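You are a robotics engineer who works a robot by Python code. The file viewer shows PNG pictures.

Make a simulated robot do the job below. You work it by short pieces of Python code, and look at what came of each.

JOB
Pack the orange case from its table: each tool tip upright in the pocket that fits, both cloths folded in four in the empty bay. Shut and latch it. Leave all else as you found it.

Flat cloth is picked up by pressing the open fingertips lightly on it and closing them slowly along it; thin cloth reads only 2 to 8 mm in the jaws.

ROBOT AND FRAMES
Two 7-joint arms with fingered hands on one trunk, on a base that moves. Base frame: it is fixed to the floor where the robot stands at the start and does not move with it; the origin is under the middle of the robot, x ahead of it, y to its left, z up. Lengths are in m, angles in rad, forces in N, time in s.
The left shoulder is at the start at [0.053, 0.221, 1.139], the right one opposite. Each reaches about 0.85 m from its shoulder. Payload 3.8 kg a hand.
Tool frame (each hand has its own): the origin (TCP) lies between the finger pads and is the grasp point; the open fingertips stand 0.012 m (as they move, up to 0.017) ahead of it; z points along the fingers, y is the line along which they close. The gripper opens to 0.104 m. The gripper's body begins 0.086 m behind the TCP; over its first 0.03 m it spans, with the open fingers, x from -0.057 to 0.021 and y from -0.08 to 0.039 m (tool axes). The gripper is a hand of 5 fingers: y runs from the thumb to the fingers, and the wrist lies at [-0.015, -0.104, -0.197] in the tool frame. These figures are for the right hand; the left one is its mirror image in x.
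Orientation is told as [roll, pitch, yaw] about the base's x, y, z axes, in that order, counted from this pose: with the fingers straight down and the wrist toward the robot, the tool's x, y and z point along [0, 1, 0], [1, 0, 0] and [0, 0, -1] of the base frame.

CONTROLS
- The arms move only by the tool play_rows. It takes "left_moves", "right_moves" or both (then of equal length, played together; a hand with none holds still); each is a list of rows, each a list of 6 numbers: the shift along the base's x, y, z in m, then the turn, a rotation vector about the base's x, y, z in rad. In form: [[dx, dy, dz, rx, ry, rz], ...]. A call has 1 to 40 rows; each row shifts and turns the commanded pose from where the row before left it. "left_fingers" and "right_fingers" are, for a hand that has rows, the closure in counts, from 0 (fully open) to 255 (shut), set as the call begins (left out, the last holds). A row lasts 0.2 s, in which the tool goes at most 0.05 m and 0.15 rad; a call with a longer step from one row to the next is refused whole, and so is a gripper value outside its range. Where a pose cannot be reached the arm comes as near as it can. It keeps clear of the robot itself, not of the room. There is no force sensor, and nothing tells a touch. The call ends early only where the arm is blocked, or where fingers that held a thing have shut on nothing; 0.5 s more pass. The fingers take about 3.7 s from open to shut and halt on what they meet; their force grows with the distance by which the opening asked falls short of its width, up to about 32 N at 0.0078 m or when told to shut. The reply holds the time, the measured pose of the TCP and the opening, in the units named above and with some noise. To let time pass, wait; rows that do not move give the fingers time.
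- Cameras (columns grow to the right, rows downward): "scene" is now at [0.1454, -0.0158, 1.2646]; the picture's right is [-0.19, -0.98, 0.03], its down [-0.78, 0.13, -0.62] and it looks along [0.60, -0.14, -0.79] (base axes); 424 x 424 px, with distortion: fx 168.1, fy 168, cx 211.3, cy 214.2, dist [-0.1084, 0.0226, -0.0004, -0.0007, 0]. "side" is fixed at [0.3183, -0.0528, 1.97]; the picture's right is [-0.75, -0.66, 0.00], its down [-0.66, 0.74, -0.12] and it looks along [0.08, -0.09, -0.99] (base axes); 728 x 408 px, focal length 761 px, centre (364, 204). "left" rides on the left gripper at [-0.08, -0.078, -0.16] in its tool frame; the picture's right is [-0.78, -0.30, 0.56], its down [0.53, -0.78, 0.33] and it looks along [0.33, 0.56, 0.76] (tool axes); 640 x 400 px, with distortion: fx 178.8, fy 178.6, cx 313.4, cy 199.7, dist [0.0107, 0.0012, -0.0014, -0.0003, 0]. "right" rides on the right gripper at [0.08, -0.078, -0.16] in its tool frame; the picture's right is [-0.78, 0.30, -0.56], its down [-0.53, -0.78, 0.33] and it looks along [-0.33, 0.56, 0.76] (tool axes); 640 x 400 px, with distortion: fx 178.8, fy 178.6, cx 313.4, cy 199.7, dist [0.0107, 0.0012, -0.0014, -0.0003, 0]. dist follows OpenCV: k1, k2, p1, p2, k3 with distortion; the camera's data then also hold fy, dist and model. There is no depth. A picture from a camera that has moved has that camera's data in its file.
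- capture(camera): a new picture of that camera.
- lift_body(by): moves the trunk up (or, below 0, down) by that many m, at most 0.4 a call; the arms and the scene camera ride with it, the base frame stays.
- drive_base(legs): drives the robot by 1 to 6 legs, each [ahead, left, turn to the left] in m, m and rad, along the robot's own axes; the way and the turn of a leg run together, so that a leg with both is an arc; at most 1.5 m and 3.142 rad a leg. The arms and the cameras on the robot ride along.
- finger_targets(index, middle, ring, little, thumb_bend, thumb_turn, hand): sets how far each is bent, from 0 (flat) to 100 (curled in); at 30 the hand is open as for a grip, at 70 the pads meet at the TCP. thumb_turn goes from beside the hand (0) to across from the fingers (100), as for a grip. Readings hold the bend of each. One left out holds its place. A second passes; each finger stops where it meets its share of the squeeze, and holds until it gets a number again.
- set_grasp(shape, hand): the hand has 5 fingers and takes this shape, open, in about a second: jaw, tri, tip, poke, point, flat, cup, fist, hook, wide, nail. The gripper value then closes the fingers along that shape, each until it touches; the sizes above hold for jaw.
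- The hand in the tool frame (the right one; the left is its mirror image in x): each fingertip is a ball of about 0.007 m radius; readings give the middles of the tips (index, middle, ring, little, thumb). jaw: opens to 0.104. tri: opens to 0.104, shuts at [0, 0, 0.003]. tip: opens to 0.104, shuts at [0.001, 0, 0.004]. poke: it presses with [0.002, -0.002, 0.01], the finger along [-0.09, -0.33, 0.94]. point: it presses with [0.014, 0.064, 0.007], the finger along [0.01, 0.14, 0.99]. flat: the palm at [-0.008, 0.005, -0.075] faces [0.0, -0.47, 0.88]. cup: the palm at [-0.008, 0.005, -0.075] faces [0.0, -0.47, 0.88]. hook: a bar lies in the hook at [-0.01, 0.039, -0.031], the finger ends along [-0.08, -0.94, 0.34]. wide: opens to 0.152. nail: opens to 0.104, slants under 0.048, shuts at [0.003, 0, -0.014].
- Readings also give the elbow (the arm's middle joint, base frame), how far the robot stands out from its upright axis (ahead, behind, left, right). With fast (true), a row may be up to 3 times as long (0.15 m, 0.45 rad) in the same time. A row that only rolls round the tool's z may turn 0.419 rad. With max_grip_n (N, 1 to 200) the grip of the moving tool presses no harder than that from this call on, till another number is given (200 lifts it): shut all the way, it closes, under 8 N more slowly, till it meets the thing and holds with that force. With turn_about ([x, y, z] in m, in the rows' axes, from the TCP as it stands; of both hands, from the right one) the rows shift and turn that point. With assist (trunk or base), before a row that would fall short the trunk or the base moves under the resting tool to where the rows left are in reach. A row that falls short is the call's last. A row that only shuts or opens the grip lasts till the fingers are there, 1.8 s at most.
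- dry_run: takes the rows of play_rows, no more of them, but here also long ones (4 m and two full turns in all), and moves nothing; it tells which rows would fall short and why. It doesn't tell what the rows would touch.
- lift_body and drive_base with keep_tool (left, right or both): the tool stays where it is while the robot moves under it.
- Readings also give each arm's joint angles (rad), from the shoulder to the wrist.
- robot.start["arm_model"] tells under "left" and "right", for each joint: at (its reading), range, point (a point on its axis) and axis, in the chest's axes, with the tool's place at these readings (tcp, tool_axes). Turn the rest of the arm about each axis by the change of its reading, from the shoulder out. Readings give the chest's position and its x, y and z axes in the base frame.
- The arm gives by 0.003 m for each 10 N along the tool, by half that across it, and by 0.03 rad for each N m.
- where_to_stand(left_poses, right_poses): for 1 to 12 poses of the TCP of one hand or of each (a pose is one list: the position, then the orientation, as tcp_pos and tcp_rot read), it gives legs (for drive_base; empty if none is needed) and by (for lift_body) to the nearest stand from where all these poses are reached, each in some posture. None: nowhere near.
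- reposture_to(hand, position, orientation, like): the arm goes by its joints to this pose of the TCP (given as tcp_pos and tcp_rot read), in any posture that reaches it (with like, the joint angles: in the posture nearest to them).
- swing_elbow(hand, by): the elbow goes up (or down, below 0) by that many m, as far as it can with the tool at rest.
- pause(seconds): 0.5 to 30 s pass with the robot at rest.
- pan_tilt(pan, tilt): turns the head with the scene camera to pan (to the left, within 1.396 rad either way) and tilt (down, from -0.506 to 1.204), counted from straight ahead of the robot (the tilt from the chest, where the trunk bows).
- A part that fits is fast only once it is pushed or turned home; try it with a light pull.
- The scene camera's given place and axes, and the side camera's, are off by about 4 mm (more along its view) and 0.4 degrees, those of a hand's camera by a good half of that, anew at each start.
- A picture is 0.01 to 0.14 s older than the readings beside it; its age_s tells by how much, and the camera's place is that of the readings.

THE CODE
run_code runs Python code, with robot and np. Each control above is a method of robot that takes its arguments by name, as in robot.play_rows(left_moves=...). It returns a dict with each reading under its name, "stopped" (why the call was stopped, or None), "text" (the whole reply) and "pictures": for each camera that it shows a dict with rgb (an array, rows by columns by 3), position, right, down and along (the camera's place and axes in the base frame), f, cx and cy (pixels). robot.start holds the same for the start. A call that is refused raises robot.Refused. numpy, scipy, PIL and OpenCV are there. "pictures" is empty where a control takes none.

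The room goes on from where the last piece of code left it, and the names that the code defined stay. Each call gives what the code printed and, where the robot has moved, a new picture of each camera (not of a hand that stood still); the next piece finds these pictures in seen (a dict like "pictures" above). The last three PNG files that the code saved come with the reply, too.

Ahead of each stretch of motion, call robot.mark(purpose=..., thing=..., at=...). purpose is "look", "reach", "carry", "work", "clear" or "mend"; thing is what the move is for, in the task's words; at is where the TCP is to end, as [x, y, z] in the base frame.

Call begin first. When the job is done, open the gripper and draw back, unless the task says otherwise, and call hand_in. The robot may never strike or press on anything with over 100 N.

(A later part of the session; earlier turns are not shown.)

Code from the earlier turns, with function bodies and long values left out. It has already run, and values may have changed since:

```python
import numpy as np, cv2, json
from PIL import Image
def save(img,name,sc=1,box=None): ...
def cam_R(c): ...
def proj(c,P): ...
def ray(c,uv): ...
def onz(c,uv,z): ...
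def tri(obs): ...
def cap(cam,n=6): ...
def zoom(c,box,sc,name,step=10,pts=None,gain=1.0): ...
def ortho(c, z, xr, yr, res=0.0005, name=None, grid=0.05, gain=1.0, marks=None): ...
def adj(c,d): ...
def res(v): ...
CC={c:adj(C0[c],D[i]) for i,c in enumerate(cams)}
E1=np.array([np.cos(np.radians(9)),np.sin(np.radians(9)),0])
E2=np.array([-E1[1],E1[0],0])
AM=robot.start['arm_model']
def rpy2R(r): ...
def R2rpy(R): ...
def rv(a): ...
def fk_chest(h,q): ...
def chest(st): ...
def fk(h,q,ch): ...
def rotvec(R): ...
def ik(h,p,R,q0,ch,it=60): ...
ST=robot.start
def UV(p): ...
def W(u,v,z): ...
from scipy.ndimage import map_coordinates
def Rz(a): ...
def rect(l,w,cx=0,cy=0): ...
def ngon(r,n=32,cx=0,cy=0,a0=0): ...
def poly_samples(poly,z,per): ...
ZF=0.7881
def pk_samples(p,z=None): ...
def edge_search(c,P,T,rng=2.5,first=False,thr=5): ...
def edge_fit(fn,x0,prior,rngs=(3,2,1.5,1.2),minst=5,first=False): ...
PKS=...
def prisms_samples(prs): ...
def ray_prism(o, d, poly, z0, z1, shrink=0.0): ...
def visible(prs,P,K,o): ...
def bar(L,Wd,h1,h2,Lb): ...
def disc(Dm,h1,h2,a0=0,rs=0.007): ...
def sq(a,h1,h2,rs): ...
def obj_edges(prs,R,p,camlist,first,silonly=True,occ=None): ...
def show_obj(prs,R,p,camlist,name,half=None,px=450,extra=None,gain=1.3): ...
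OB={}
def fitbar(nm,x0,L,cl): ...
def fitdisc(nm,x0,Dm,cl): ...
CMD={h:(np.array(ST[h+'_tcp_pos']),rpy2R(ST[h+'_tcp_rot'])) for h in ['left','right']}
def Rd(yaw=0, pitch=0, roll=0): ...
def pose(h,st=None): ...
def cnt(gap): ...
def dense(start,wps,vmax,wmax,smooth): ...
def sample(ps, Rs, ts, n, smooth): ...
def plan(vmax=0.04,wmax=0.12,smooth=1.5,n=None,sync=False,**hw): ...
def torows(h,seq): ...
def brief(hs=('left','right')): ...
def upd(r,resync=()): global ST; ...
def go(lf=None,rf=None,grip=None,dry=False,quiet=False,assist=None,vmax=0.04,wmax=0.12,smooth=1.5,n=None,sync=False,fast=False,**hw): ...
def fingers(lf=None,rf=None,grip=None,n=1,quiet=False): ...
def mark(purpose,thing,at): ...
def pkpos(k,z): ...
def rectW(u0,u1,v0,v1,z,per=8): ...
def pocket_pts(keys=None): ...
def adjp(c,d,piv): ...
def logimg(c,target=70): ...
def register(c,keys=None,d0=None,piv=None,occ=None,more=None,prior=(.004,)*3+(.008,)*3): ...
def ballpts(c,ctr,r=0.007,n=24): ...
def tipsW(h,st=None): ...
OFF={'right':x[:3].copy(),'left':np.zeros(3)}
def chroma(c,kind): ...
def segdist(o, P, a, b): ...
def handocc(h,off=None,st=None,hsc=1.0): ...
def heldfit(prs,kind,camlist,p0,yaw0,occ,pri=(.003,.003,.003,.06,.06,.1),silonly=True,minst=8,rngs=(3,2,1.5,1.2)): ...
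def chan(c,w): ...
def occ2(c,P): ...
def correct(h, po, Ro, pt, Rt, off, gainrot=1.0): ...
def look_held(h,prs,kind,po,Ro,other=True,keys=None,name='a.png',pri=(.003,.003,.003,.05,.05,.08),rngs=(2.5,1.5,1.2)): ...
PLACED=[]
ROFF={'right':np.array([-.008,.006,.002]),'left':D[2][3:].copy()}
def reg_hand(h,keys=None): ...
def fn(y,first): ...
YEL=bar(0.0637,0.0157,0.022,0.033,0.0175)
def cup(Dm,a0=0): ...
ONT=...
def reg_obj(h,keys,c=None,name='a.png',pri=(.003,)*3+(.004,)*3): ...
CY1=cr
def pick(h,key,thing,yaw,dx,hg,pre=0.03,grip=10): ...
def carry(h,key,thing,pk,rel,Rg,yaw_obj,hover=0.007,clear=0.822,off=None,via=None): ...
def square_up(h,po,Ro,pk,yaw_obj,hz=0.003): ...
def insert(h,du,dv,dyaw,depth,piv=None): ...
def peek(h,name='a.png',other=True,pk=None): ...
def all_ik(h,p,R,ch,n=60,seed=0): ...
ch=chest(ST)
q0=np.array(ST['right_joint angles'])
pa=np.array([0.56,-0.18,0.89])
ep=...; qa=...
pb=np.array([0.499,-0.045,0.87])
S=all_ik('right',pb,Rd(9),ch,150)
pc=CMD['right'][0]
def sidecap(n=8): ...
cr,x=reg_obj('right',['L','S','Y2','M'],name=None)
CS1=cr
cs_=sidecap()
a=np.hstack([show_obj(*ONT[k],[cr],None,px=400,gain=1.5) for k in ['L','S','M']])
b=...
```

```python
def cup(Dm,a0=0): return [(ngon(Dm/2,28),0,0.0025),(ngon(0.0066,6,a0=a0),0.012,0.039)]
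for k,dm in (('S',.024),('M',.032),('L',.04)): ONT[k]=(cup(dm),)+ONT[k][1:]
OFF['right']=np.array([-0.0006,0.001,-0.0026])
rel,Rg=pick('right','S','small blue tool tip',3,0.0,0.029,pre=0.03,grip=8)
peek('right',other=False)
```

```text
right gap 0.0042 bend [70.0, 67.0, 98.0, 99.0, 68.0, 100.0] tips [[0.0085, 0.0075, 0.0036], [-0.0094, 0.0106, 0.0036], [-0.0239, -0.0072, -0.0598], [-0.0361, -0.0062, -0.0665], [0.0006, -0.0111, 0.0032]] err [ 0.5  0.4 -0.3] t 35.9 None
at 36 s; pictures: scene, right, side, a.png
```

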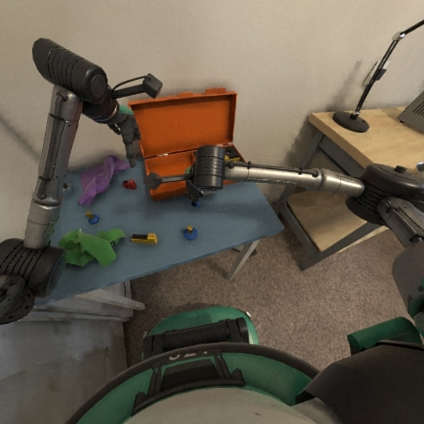

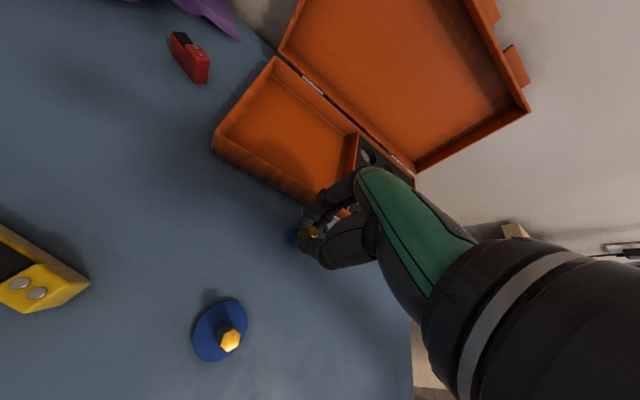

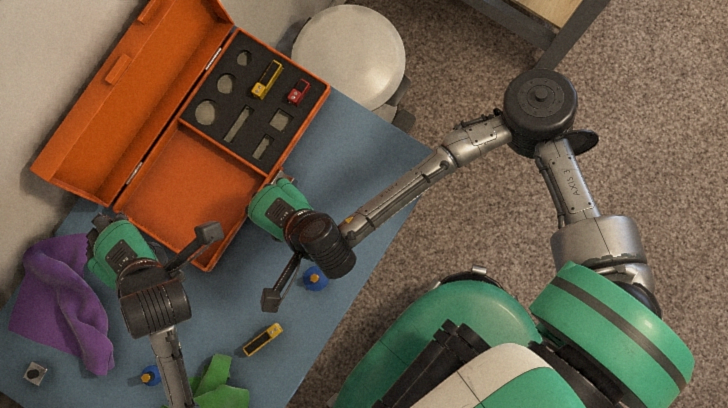

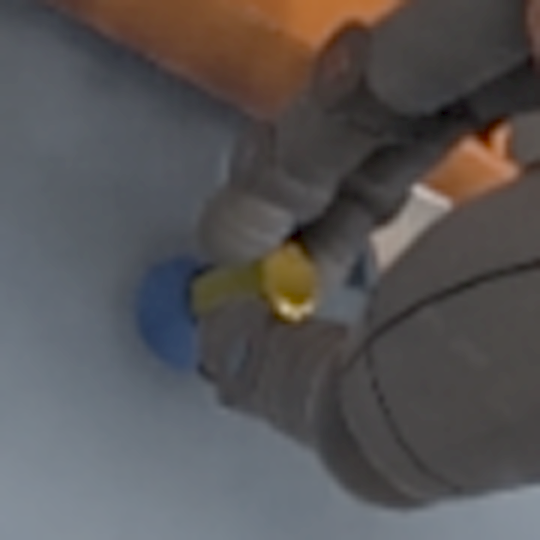

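```python
OFF['right']=np.array([-0.0012,0.002,-0.0035])
yo=OB['S'][2]
po,Ro=carry('right','S','small blue tool tip','cS',rel,Rg,yo,hover=0.008,clear=0.824)
po,Ro,cs=look_held('right',ONT['S'][0],'blue',po,Ro,rngs=(4,2.5,1.5,1.2),pri=(.003,.003,.002,.08,.08,.05)); print(PKS['cS'])
```

```text
right tcp [ 0.7199 -0.2045  0.8321] uv [ 0.679  -0.3146] rpy [-0.1 -0.2  3. ] err mm [ 0.4 -0.2  0.3] gap 0.0051 elb [ 0.321 -0.372  1.016] v=-0.418 q [1.548, 0.639, -1.276, 1.229, 0.993, -1.07, 0.576]
t 39.0 chest [0.0375, 0.0, 1.0801] base [-0.0005, 0.0019, 0.001] stopped: None
offset [-0.0007  0.0017 -0.0025 -0.0112  0.0029  0.0021] [168] 0.21
other [-0.0005 -0.0014 -0.0012 -0.0126 -0.006   0.005 ] [162] 0.18
[ 0.679  -0.3142] 0.7982 [ -1.1  -6.2 -70.4] [20, 24] 0.18 [0.0003 0.0003 0.0006 0.0104 0.0113 0.0471]
[ 0.6783 -0.3133] 0.7947 [  2.2  -0.9 -68.1] [16, 19] 0.27 [0.0004 0.0004 0.0006 0.013  0.0098 0.0449]
(0.6772, -0.3124, 0.026, 0)
at 39 s; pictures: scene, right, side, a.png
```

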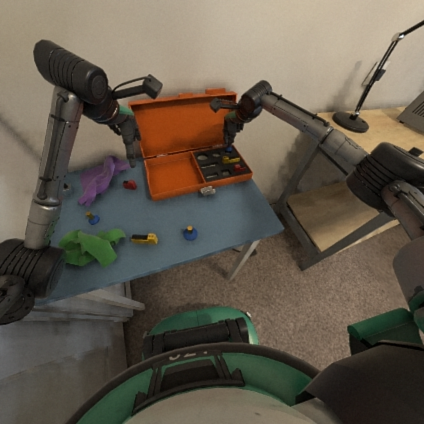

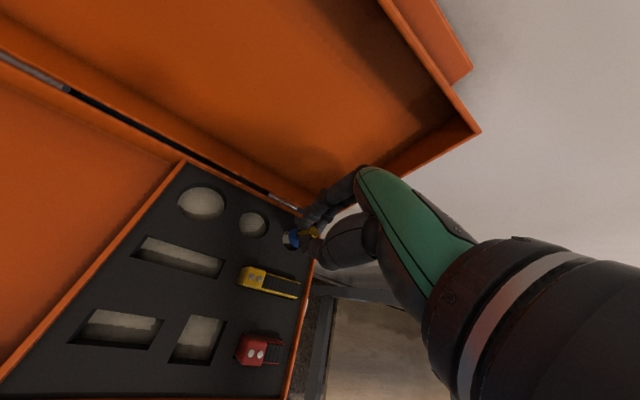

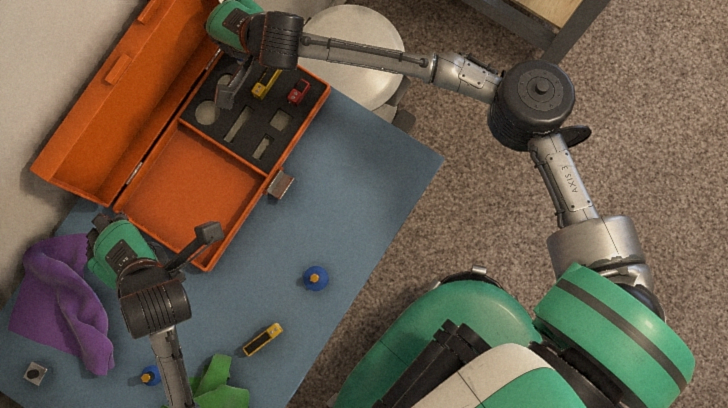

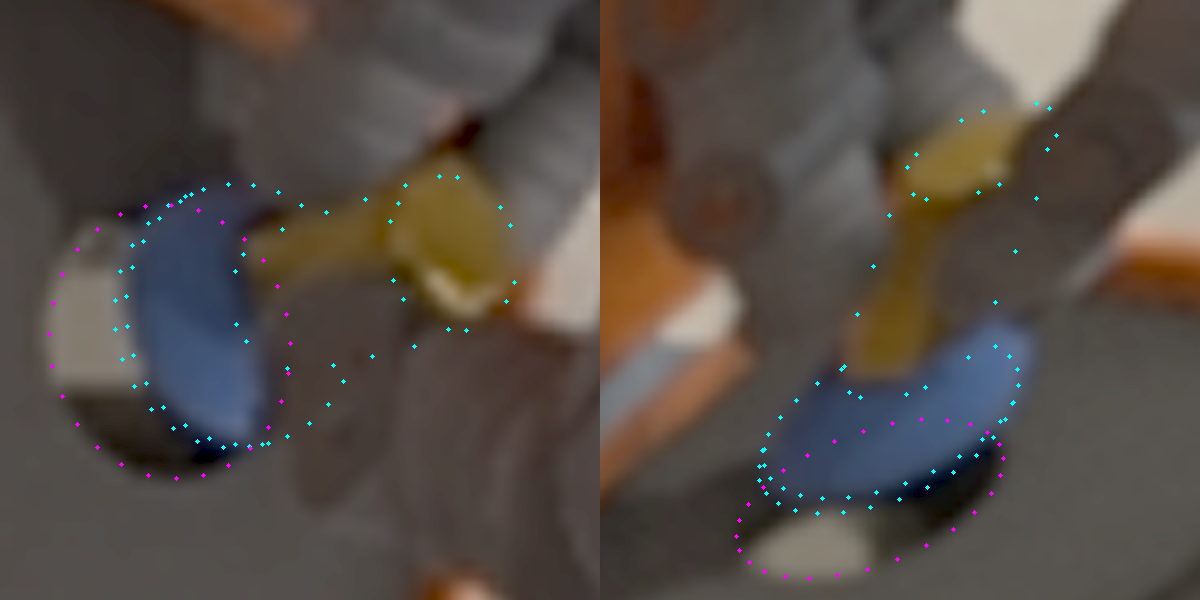

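```python
def cupfit(h,Dm,cs,po,Ro,name='a.png',pri=(.003,.003,.003,.1,.1),hsc=0.85):
    oc=handocc(h,hsc=hsc); out=[]
    rim=[(ngon(Dm/2,36),0,0.0025),(ngon(Dm/2*0.62,36),0.0025,0.008)]; top=[(ngon(0.0062,16),0.036,0.039)]
    for wb,wy in (([-.5,0,1.3],[.7,.5,-1.0]),([-1,-.3,1.3],[.9,.6,-.8])):
        cb=[chan(c,wb) for c in cs]; cy=[chan(c,wy) for c in cs]
        def fn(z,first):
            R=rv([z[3],z[4],0])@Ro; p=po+z[:3]; L=obj_edges(rim,R,p,cb,first,True,oc)+obj_edges(top,R,p,cy,first,True,oc)
            if first:
                for i,(c,P,T,vis) in enumerate(L):
                    uv=proj(c,P); ctr=proj(c,p+R[:,2]*(0.002 if i<len(cs) else 0.038))[0]; d=uv-ctr; d/=np.linalg.norm(d,axis=1,keepdims=True)+1e-9
                    f=lambda q: map_coordinates(c['rgb'][...,0],q[:,::-1].T,order=1)
                    vis&=(f(uv-2*d)-f(uv+2*d))>6
                    if i<len(cs): vis&=(((P-p)@R)[:,2]<0.003)&(np.linalg.norm(((P-p)@R)[:,:2],axis=1)>Dm/2*.9)
                    else: vis&=((P-p)@R)[:,2]>0.0385
            return L
        z,inf=edge_fit(fn,np.zeros(5),pri,rngs=(3,2,1.5,1.2),minst=6); out.append(z)
        print(UV(po+z[:3]),(po+z[:3])[2].round(4),'axis',(rv([z[3],z[4],0])@Ro)[:,2],inf['n'],inf['mad'],inf['sd'])
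    z=np.mean(out,0); po=po+z[:3]; Ro=rv([z[3],z[4],0])@Ro
    show_obj(rim[:1]+top,Ro,po,cs,name,px=600,gain=1.8,extra=pocket_pts()[0]); return po,Ro
po,Ro=cupfit('right',0.024,cs,po,Ro)
```

```text
[ 0.6799 -0.3154] 0.7978 axis [-0.1017  0.1124  0.9884] [19, 27, 8, 7] 0.2 [0.0004 0.0004 0.0006 0.0076 0.0077]
[ 0.6793 -0.3146] 0.7981 axis [-0.0923  0.1042  0.9903] [22, 24, 8, 5] 0.23 [0.0003 0.0003 0.0005 0.0088 0.0091]
at 39 s; pictures: a.png
```

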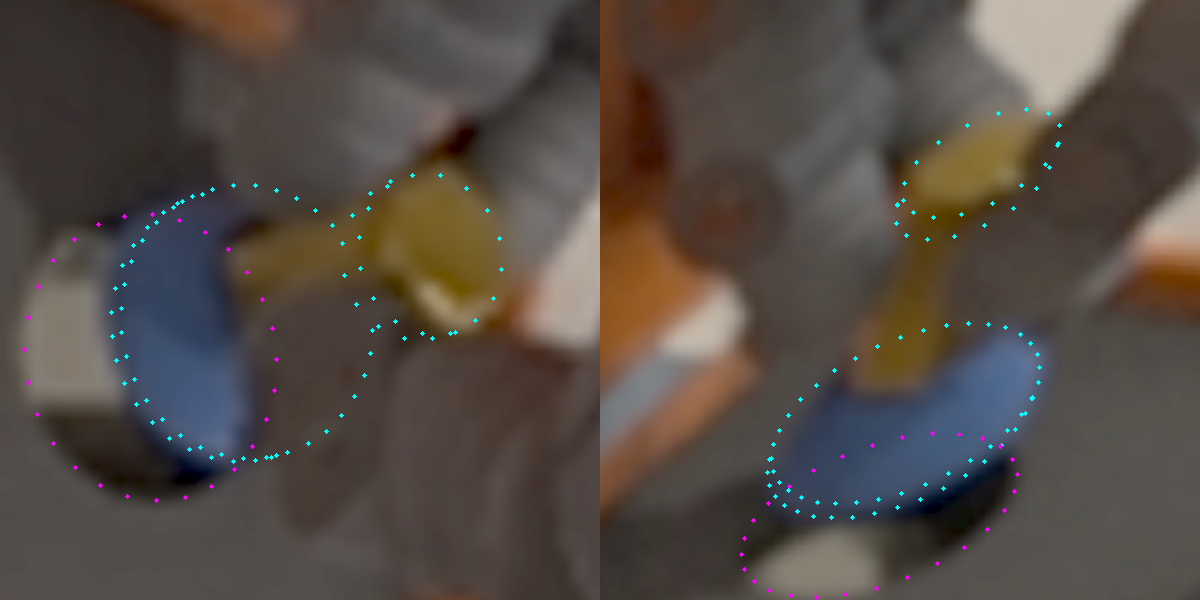

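```python
def upright(Ro): 
    a=np.cross(Ro[:,2],[0,0,1]); return rv(a/np.linalg.norm(a)*np.arccos(Ro[2,2]))@Ro
def cams_now(h,prs,po,Ro,other=True,keys=None):
    p,R=pose(h); oc0=handocc(h,hsc=1.3); cs=[]
    for k in ([h,'left' if h=='right' else 'right'] if other else [h]):
        cc=cap(k,10); oco=handocc(k,hsc=1.3)
        def f(P):
            m=oc0(cc,P)|oco(cc,P)
            for prs2,R2,p2,sh in [(prs,Ro,po,-0.002)]+[(*q,-0.0002) for q in PLACED]:
                for poly,z0,z1 in prs2:
                    tin,tout=ray_prism(R2.T@(cc['position']-p2),(P-cc['position'])@R2,poly,z0,z1,sh); m|=(tin<tout)&(tin<1)
            return m
        cr,x,inf=register(cc,keys,piv=pose(k)[0],d0=np.r_[OFF[k],ROFF[k]],occ=f); OFF[k]=x[:3].copy(); print(k,'offset',x,inf['n'],inf['mad']); cs.append(cr)
    return cs
def square_cup(h,po,Ro,pk,hz=0.003):
    Rt=upright(Ro); pn,Rn=correct(h,po,Ro,pkpos(pk,ZF+hz),Rt,OFF[h]); print('corr mm',((pn-CMD[h][0])*1000).round(1),np.degrees(rotvec(Rn@CMD[h][1].T)).round(1))
    go(**{h:[(pn,Rn,0.01)]},wmax=0.06); return pkpos(pk,ZF+hz),Rt
po,Ro=square_cup('right',po+0.0003*(E2-E1)-[0,0,0.0005],Ro,'cS')
cs=cams_now('right',ONT['S'][0],po,Ro); po,Ro=cupfit('right',0.024,cs,po,Ro); print(PKS['cS'])
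```

```text
corr mm [ 0.7 -1.5 -6.4] [ 6.2  5.6 -0. ]
right tcp [ 0.72   -0.2053  0.8256] uv [ 0.679  -0.3154] rpy [6.4 5.2 3.4] err mm [-0.2  0.5  0.2] gap 0.0051 elb [ 0.327  -0.3621  1.014 ] v=-0.409 q [1.539, 0.595, -1.22, 1.086, 1.154, -1.091, 0.452]
t 40.1 chest [0.0376, -0.0001, 1.0801] base [-0.0005, 0.0019, 0.001] stopped: None
right offset [-0.0005  0.0017 -0.0036 -0.0068  0.0092  0.0032] [165] 0.18
left offset [-0.0014 -0.0018 -0.     -0.0085 -0.008   0.0076] [148] 0.11
[ 0.6766 -0.3112] 0.7929 axis [ 0.001  -0.0057  1.    ] [18, 32, 9, 2] 0.27 [0.0002 0.0003 0.0005 0.0073 0.0076]
[ 0.6762 -0.3106] 0.7932 axis [ 0.0134 -0.0187  0.9997] [23, 34, 9, 2] 0.29 [0.0002 0.0002 0.0004 0.0104 0.0094]
(0.6772, -0.3124, 0.026, 0)
at 40 s; pictures: scene, right, side, a.png
```

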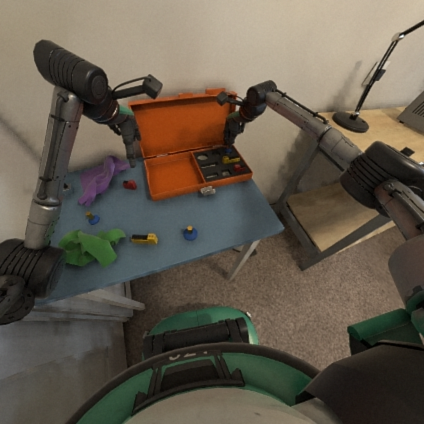

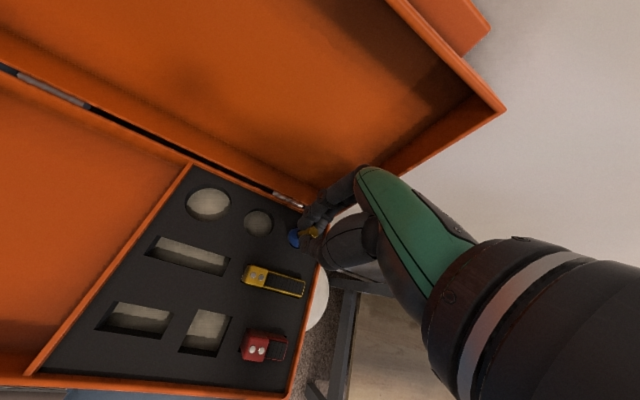

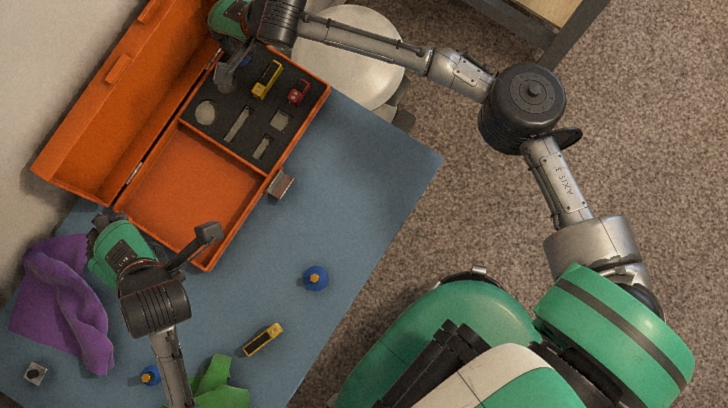

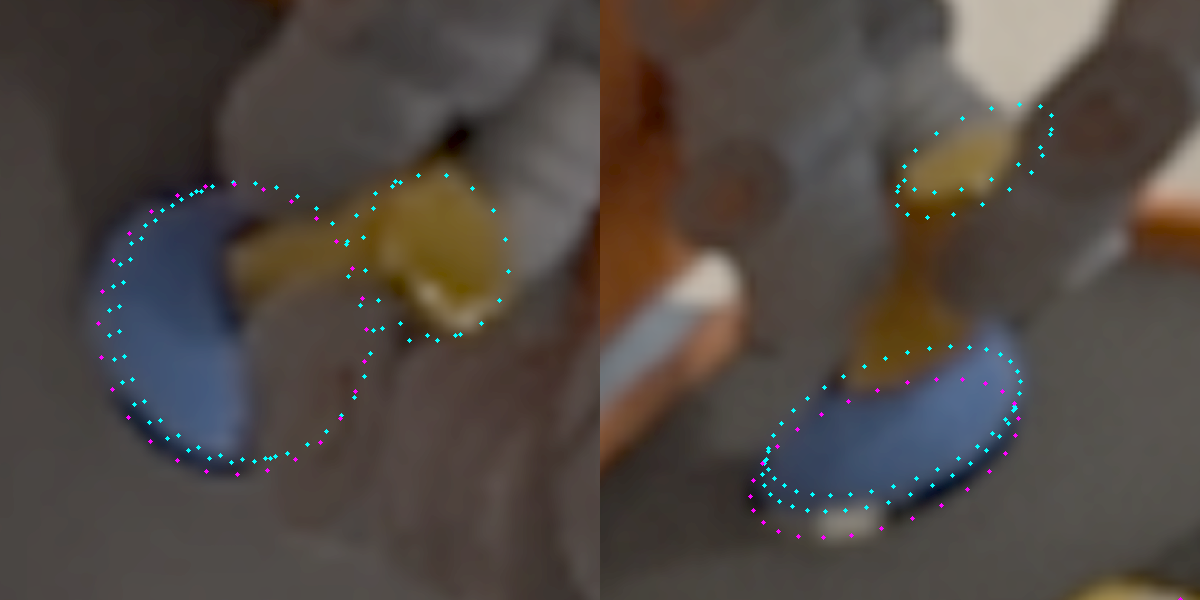

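```python
cs_=sidecap(12)
def rimfit(h,Dm,cs,po,Ro,zsd=0.001,name='a.png',hsc=1.0,rngs=(3,2,1.5),thr=3):
    oc=handocc(h,hsc=hsc); rim=[(ngon(Dm/2,48),0,0.0025),(ngon(Dm/2*0.62,36),0.0025,0.008)]
    cl=[logimg(c) for c in cs]
    def fn(z,first):
        p=po+z[:3]; L=obj_edges(rim,Ro,p,cl,first,True,oc)
        if first:
            for (c,P,T,vis),c0 in zip(L,cs):
                uv=proj(c,P); d=uv-proj(c,p)[0]; d/=np.linalg.norm(d,axis=1,keepdims=True)+1e-9
                b=chan(c0,[-1,0,1])['rgb'][...,0]; f=lambda q: map_coordinates(b,q[:,::-1].T,order=1)
                vis&=(f(uv-2*d)-f(uv+3*d))>10; vis&=f(uv-2*d)>4
                vis&=(((P-p)@Ro)[:,2]<0.003)&(np.linalg.norm(((P-p)@Ro)[:,:2],axis=1)>Dm/2*.9)&(np.abs(T@Ro[:,2])<.5)
        return L
    z,inf=edge_fit(fn,np.zeros(3),(.003,.003,zsd),rngs=rngs,minst=thr,first=True); p=po+z
    print(UV(p),p[2].round(4),inf)
    show_obj(rim[:1],Ro,p,cs,name,px=520,gain=1.9,extra=pocket_pts()[0]); return p
p1=rimfit('right',0.024,cs+[cs_],np.r_[po[:2],0.7905],Ro)
```

```text
[ 0.6755 -0.3075] 0.7917 {'n': [24, 29, 9], 'mad': 0.4, 'sd': array([0.0003, 0.0002, 0.0005])}
at 40 s; pictures: a.png
```

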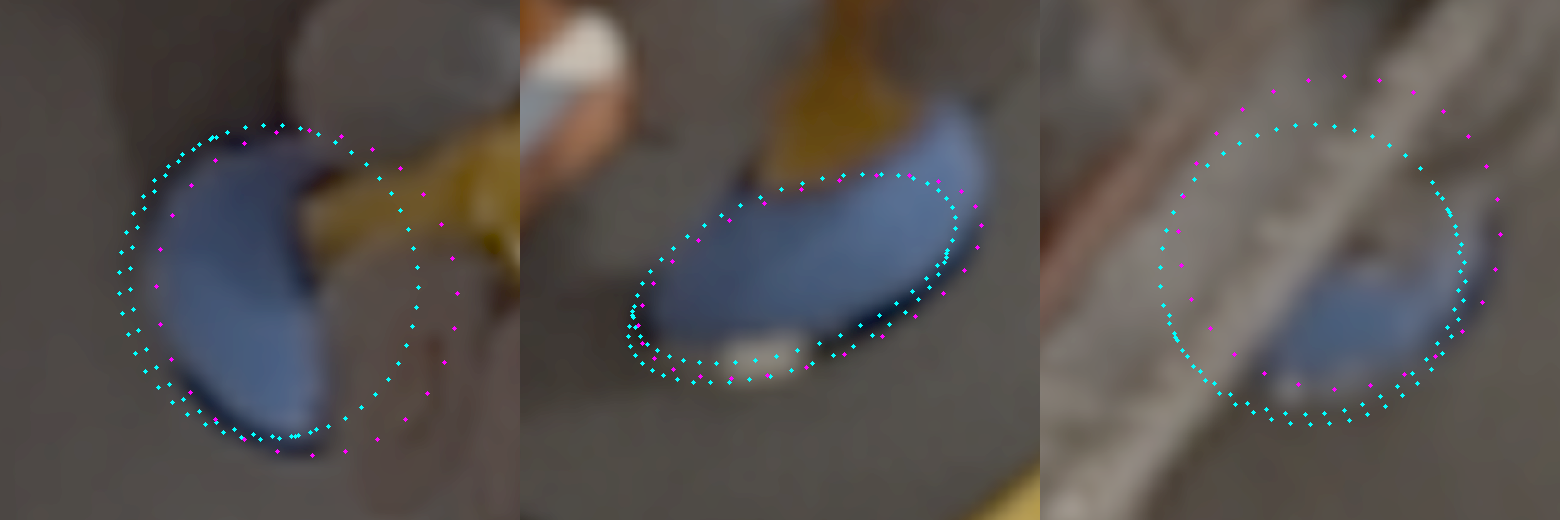

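```python
def planeviews(cs,ctr,z,half=0.02,px=500,circles=(),name='a.png',gain=1.9,polys=()):
    res=2*half/px; ims=[]
    a=(np.arange(px)-px/2+.5)*res; U,V=np.meshgrid(-a,-a,indexing='ij'); c0=UV(ctr)
    P=(U.ravel()+c0[0])[:,None]*E1+(V.ravel()+c0[1])[:,None]*E2+[0,0,z]
    for c in cs:
        uv=proj(c,P).astype(np.float32).reshape(px,px,2); im=cv2.remap(c['rgb'],uv[...,0],uv[...,1],cv2.INTER_LANCZOS4)
        im=np.ascontiguousarray((255*(im/255.)**(1/gain)).astype(np.uint8))
        for Q,col in circles:
            Q=c['position']+(Q-c['position'])*((z-c['position'][2])/(Q[:,2]-c['position'][2]))[:,None]
            for q in UV(Q)-c0: cv2.circle(im,(int(round(px/2-q[1]/res)),int(round(px/2-q[0]/res))),1,col,-1)
        d=UV(c['position'])-c0; print('cam dir uv',(d/np.linalg.norm(d)).round(2),'tan',(np.linalg.norm(d)/(c['position'][2]-z)).round(2)); ims.append(im)
    im=np.hstack(ims)
    if name: Image.fromarray(im).save(name)
    return im
def ring(p,r,z=0,R=np.eye(3),n=48): return np.c_[ngon(r,n),np.full(n,z)]@R.T+p
pc=pkpos('cS',ZF)
a=planeviews(cs+[cs_],pc,ZF,circles=[(ring(pc,0.013),(255,0,255))],name=None)
pS=ONT['S'][2]
b=planeviews([CS1,CY1,CC['side']],pS,pS[2],circles=[(ring(pS,0.012),(0,255,255)),(ring(pS,0.0075,0.012),(255,255,0))],name=None,gain=1.5)
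Image.fromarray(np.vstack([a,b])).save('a.png')
```

```text
cam dir uv [-0.62  0.79] tan 0.42
cam dir uv [-0.56  0.83] tan 1.07
cam dir uv [-0.87  0.49] tan 0.36
cam dir uv [-0.68  0.74] tan 0.43
cam dir uv [-0.98 -0.18] tan 0.92
cam dir uv [-0.99  0.12] tan 0.15
at 40 s; pictures: a.png
```

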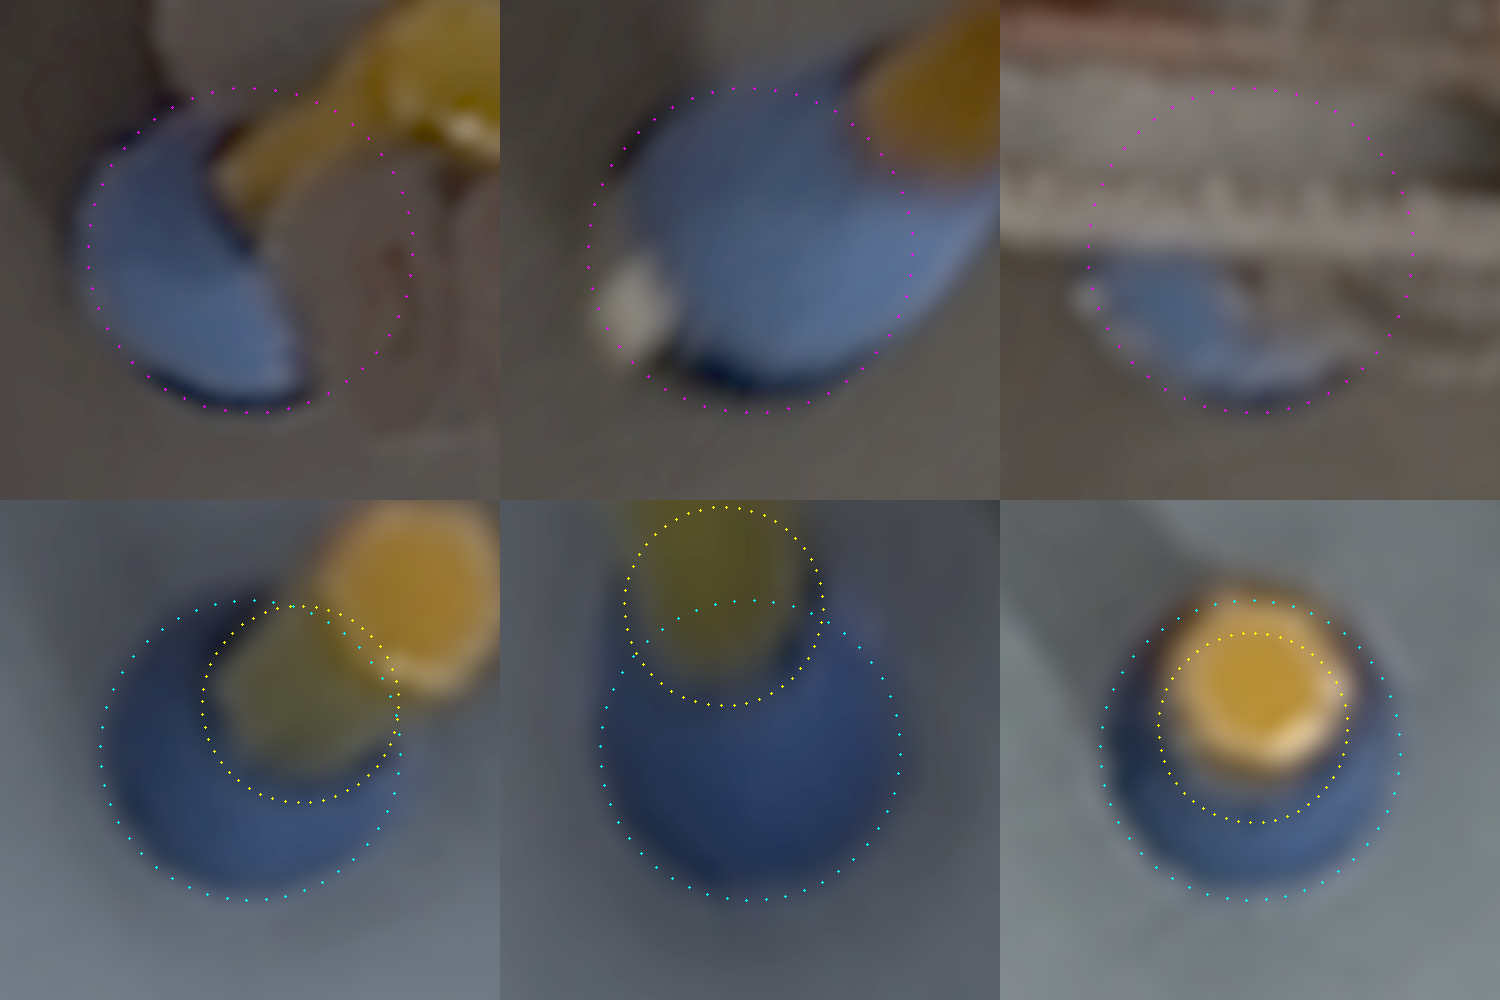

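```python
p,R=CMD['right']; go(right=[(p+0.0008*E1-0.0022*E2-[0,0,0.002],R,0.004)],smooth=0.8)
cs=cams_now('right',ONT['S'][0],pkpos('cS',ZF+0.002),Ro); cs_=sidecap(12)
planeviews(cs+[cs_],pc,ZF,circles=[(ring(pc,0.013),(255,0,255))]);
```

```text
right tcp [ 0.7217 -0.2073  0.8238] uv [ 0.6804 -0.3176] rpy [6.3 5.2 3.4] err mm [0.4 0.5 0.4] gap 0.0051 elb [ 0.3279 -0.3608  1.0141] v=-0.408 q [1.538, 0.59, -1.218, 1.072, 1.155, -1.086, 0.442]
t 40.9 chest [0.0375, -0.0001, 1.0801] base [-0.0005, 0.0019, 0.001] stopped: None
right offset [-0.001   0.0014 -0.0033 -0.0055  0.0052  0.001 ] [165] 0.21
left offset [-0.0011 -0.0018  0.0004 -0.0078 -0.0058  0.0071] [146] 0.19
cam dir uv [-0.63  0.78] tan 0.41
cam dir uv [-0.56  0.83] tan 1.07
cam dir uv [-0.87  0.49] tan 0.36
at 41 s; pictures: scene, side, a.png
```

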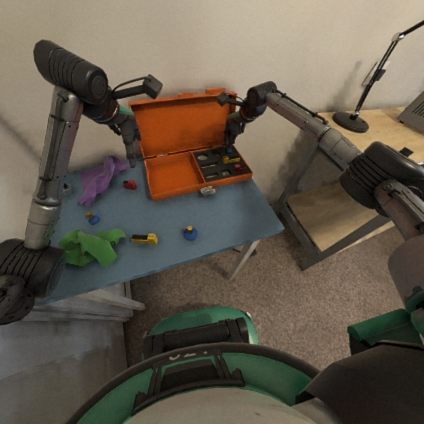

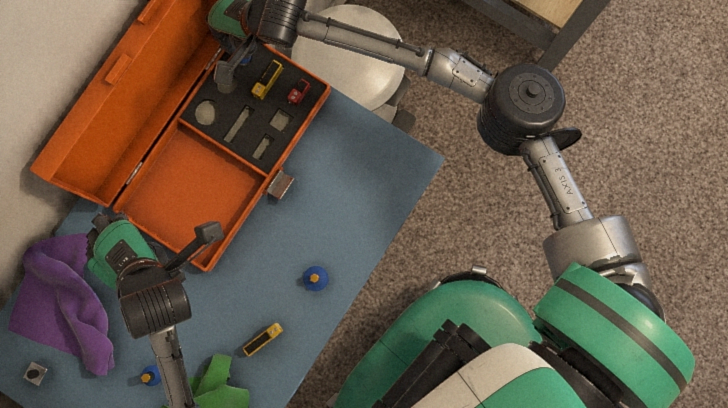

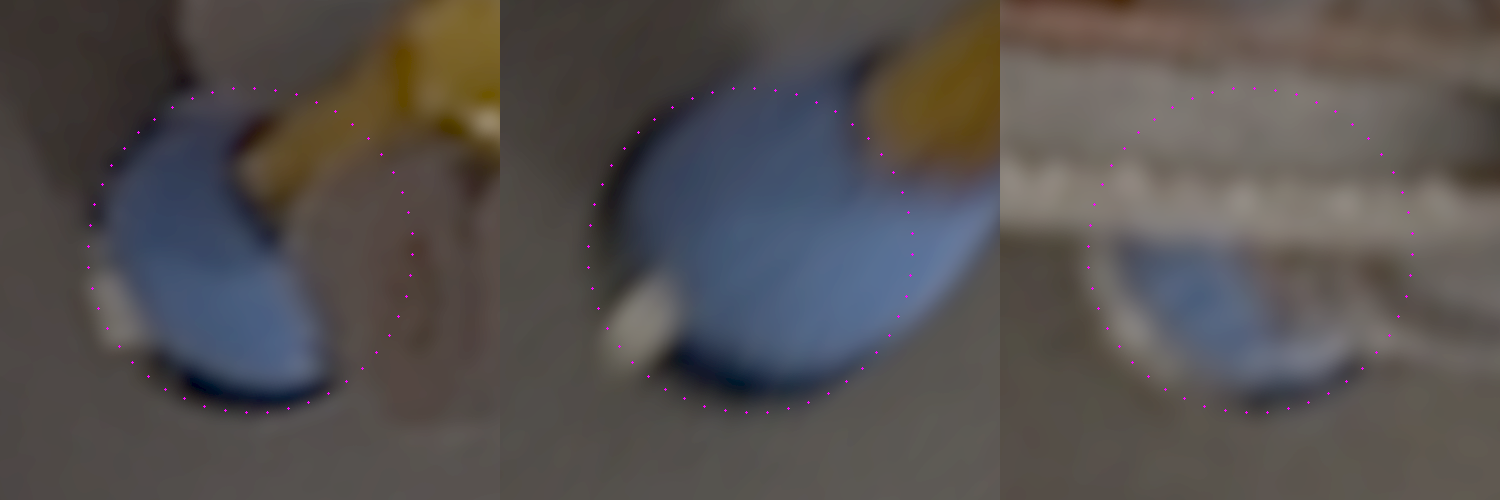

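```python
insert('right',-0.0004,-0.0004,0,0.0125); print(ST['right_fingertips']); peek('right')
```

```text
right tcp [ 0.7212 -0.2084  0.8107] uv [ 0.6797 -0.3187] rpy [6.3 5.1 3.4] err mm [ 0.2 -0.1 -0.2] gap 0.0051 elb [ 0.326  -0.36    1.0081] v=-0.407 q [1.517, 0.59, -1.22, 1.068, 1.147, -1.063, 0.442]
t 42.3 chest [0.0375, -0.0001, 1.0801] base [-0.0005, 0.0019, 0.001] stopped: None
[[0.0073, 0.0061, 0.0034], [-0.009, 0.0105, 0.0032], [-0.0249, -0.0043, -0.0657], [-0.0375, -0.0057, -0.0707], [0.0006, -0.0111, 0.0032]]
at 42 s; pictures: scene, right, side, a.png
```

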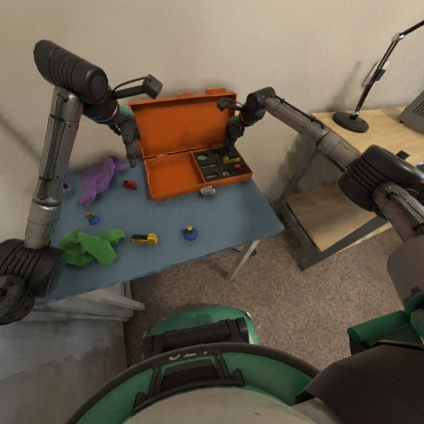

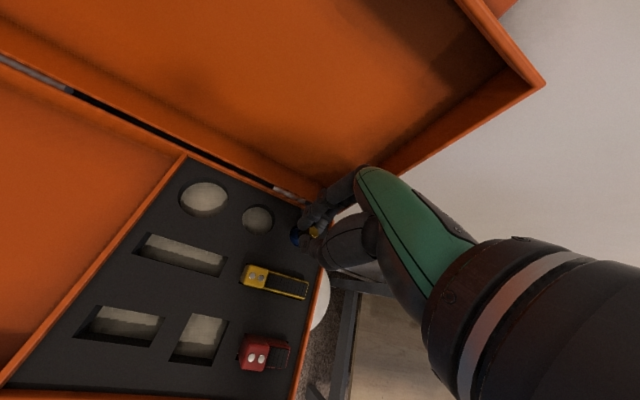

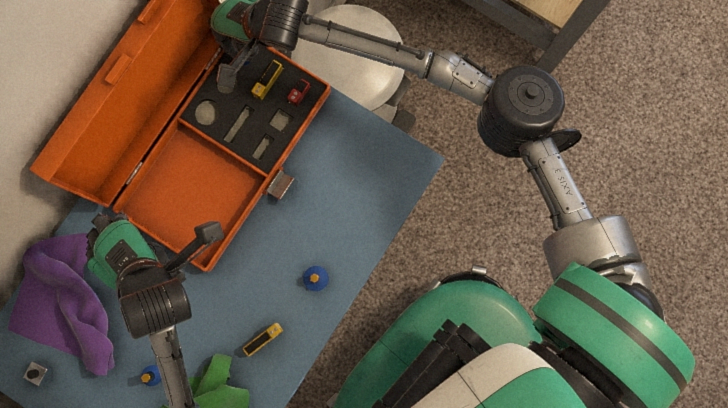

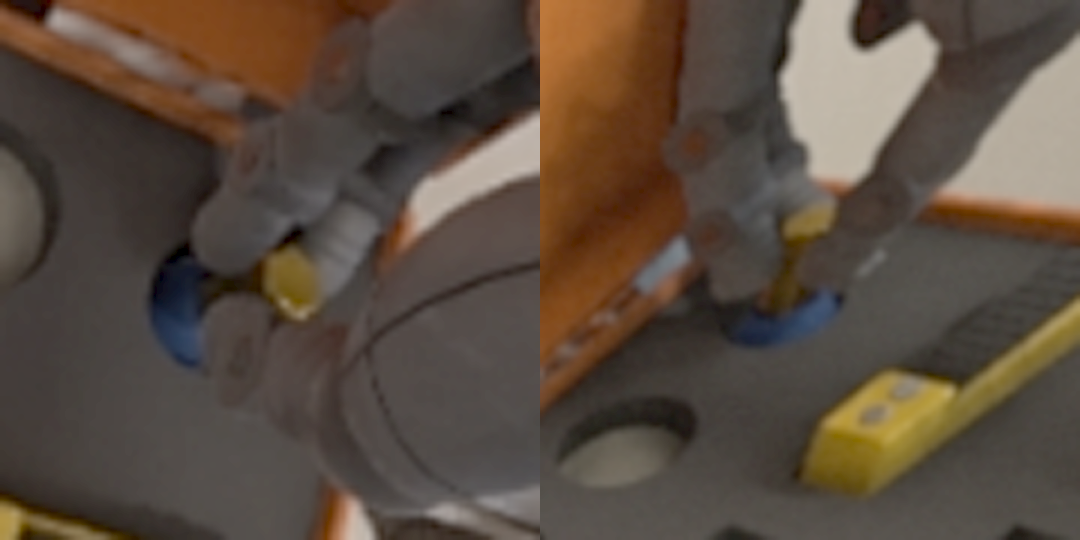

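```python
pc=CMD['right'][0]; mark('clear','small blue tool tip',pc+[0,0,0.04])
fingers(rf=cnt(0.024),quiet=True)
PLACED.append((cup(0.024),Rz(0),pkpos('cS',ZF-0.012)))
OFF['right']=np.array([-0.0005,0.001,-0.0026])
tgt=ONT['L'][2]+[0,0,0.0325]-OFF['right']; mark('reach','large blue tool tip',tgt)
go(right=[(pc+[-0.003,0,0.04],None,0.025),(pc+[-0.05,0.03,0.055],Rd(5)),(tgt+[0.01,-0.005,0.06],Rd(5)),(tgt+[0,0,0.035],Rd(5),0.025)],rf=cnt(0.03))
cr,x=reg_obj('right',['L','Y2','M'],name=None); CL1=cr; cs_=sidecap()
a=np.hstack([show_obj(*ONT[k],[cr],None,px=400,gain=1.5) for k in ['L','Y2']]+[show_obj(*PLACED[2],[cs_],None,px=400,gain=1.5,extra=pocket_pts()[0])])
Image.fromarray(a).save('a.png')
```

```text
right tcp [ 0.397  -0.0194  0.8328] uv [ 0.3891 -0.0813] rpy [-0.3  0.   4.9] err mm [ 0.6 -0.1  0.2] gap 0.029 elb [ 0.317  -0.368   0.9921] v=-0.413 q [1.475, 0.625, -1.454, 2.389, 0.677, -1.73, 1.545]
t 47.0 chest [0.0376, -0.0001, 1.0797] base [-0.0005, 0.0019, 0.001] stopped: None
offset [-0.0006 -0.001  -0.0017 -0.0096  0.0136 -0.004 ] [31, 39, 33] 0.2 [0.0002 0.0002 0.0005]
at 47 s; pictures: scene, right, side, a.png
```

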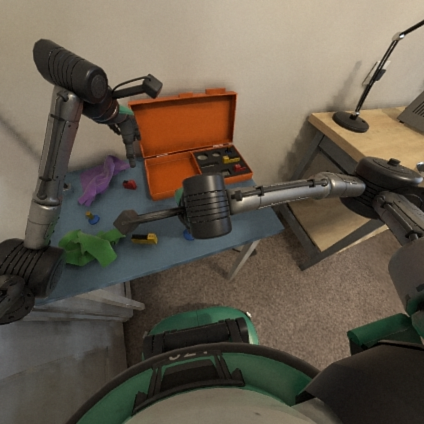

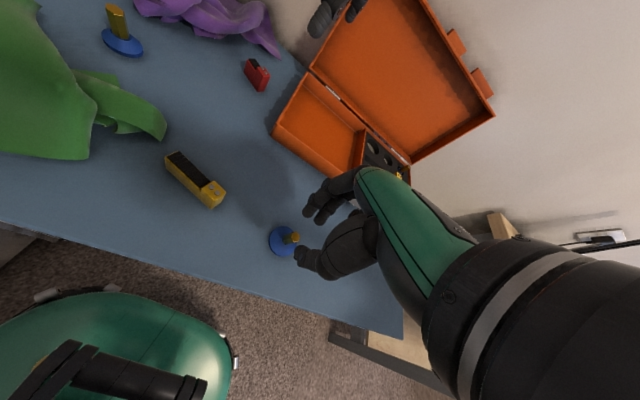

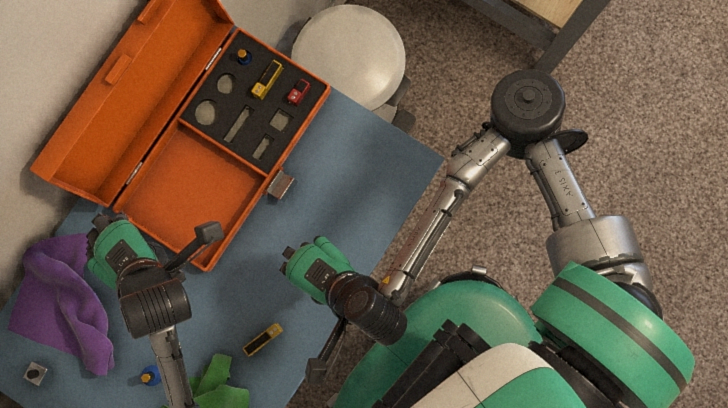

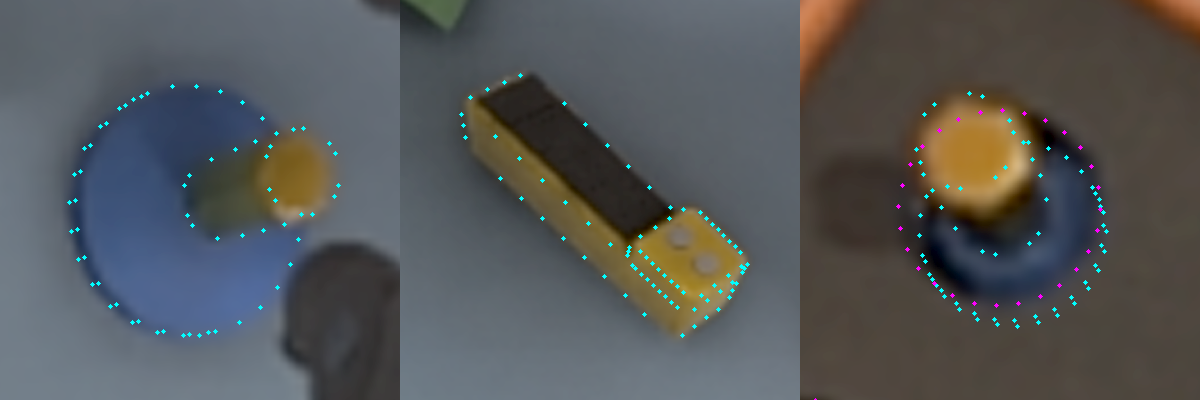

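```python
OFF['right']=x[:3].copy()
rel,Rg=pick('right','L','large blue tool tip',5,-0.001,0.028,pre=0.026,grip=7)
assert ST['right_finger_gap']>0.002
OFF['right']=np.array([-0.0008,0.0012,-0.003])
po,Ro=carry('right','L','large blue tool tip','cL',rel,Rg,np.radians(35),hover=0.007,clear=0.815)
cs=cams_now('right',ONT['L'][0],po,Ro); cs_=sidecap(10); po,Ro=cupfit('right',0.04,cs,po,Ro,name='b.png'); print(PKS['cL'])
pc=pkpos('cL',ZF); planeviews(cs+[cs_],pc,ZF,half=0.03125,circles=[(ring(pc,0.021),(255,0,255)),(ring(po,0.02,0,Ro),(0,255,255))]);
```

```text
right gap 0.004 bend [70.0, 68.0, 98.0, 99.0, 67.0, 100.0] tips [[0.0088, 0.007, 0.0047], [-0.0079, 0.0095, 0.004], [-0.025, -0.0074, -0.059], [-0.0367, -0.0084, -0.0657], [-0.0007, -0.0119, 0.0034]] err [0.4 0.3 0.9] t 49.9 None
right tcp [ 0.7027 -0.1006  0.8305] uv [ 0.6783 -0.2093] rpy [-0.2  0.   4.9] err mm [ 0.1 -0.3  0. ] gap 0.0029 elb [ 0.3431 -0.329   1.0139] v=-0.379 q [1.567, 0.475, -1.325, 1.271, 0.901, -1.141, 0.756]
t 53.0 chest [0.0376, 0.0, 1.08] base [-0.0005, 0.0019, 0.001] stopped: None
right offset [-0.0014  0.0007 -0.0024 -0.0096 -0.0046  0.0038] [101] 0.18
left offset [-0.0002 -0.0009 -0.0009 -0.0135 -0.0037  0.0048] [119] 0.12
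[ 0.6797 -0.2097] 0.7975 axis [-0.1714  0.0973  0.9804] [17, 18, 8, 5] 0.31 [0.0005 0.0004 0.0011 0.0122 0.0106]
[ 0.6793 -0.2095] 0.7998 axis [-0.2046  0.12    0.9715] [20, 21, 7, 3] 0.27 [0.0005 0.0003 0.001  0.0116 0.0094]
(0.6772, -0.2069, 0.042, 0)
cam dir uv [-0.64  0.76] tan 0.57
cam dir uv [-0.75  0.66] tan 0.79
cam dir uv [-0.96  0.27] tan 0.33
at 53 s; pictures: scene, right, side, b.png, a.png
```

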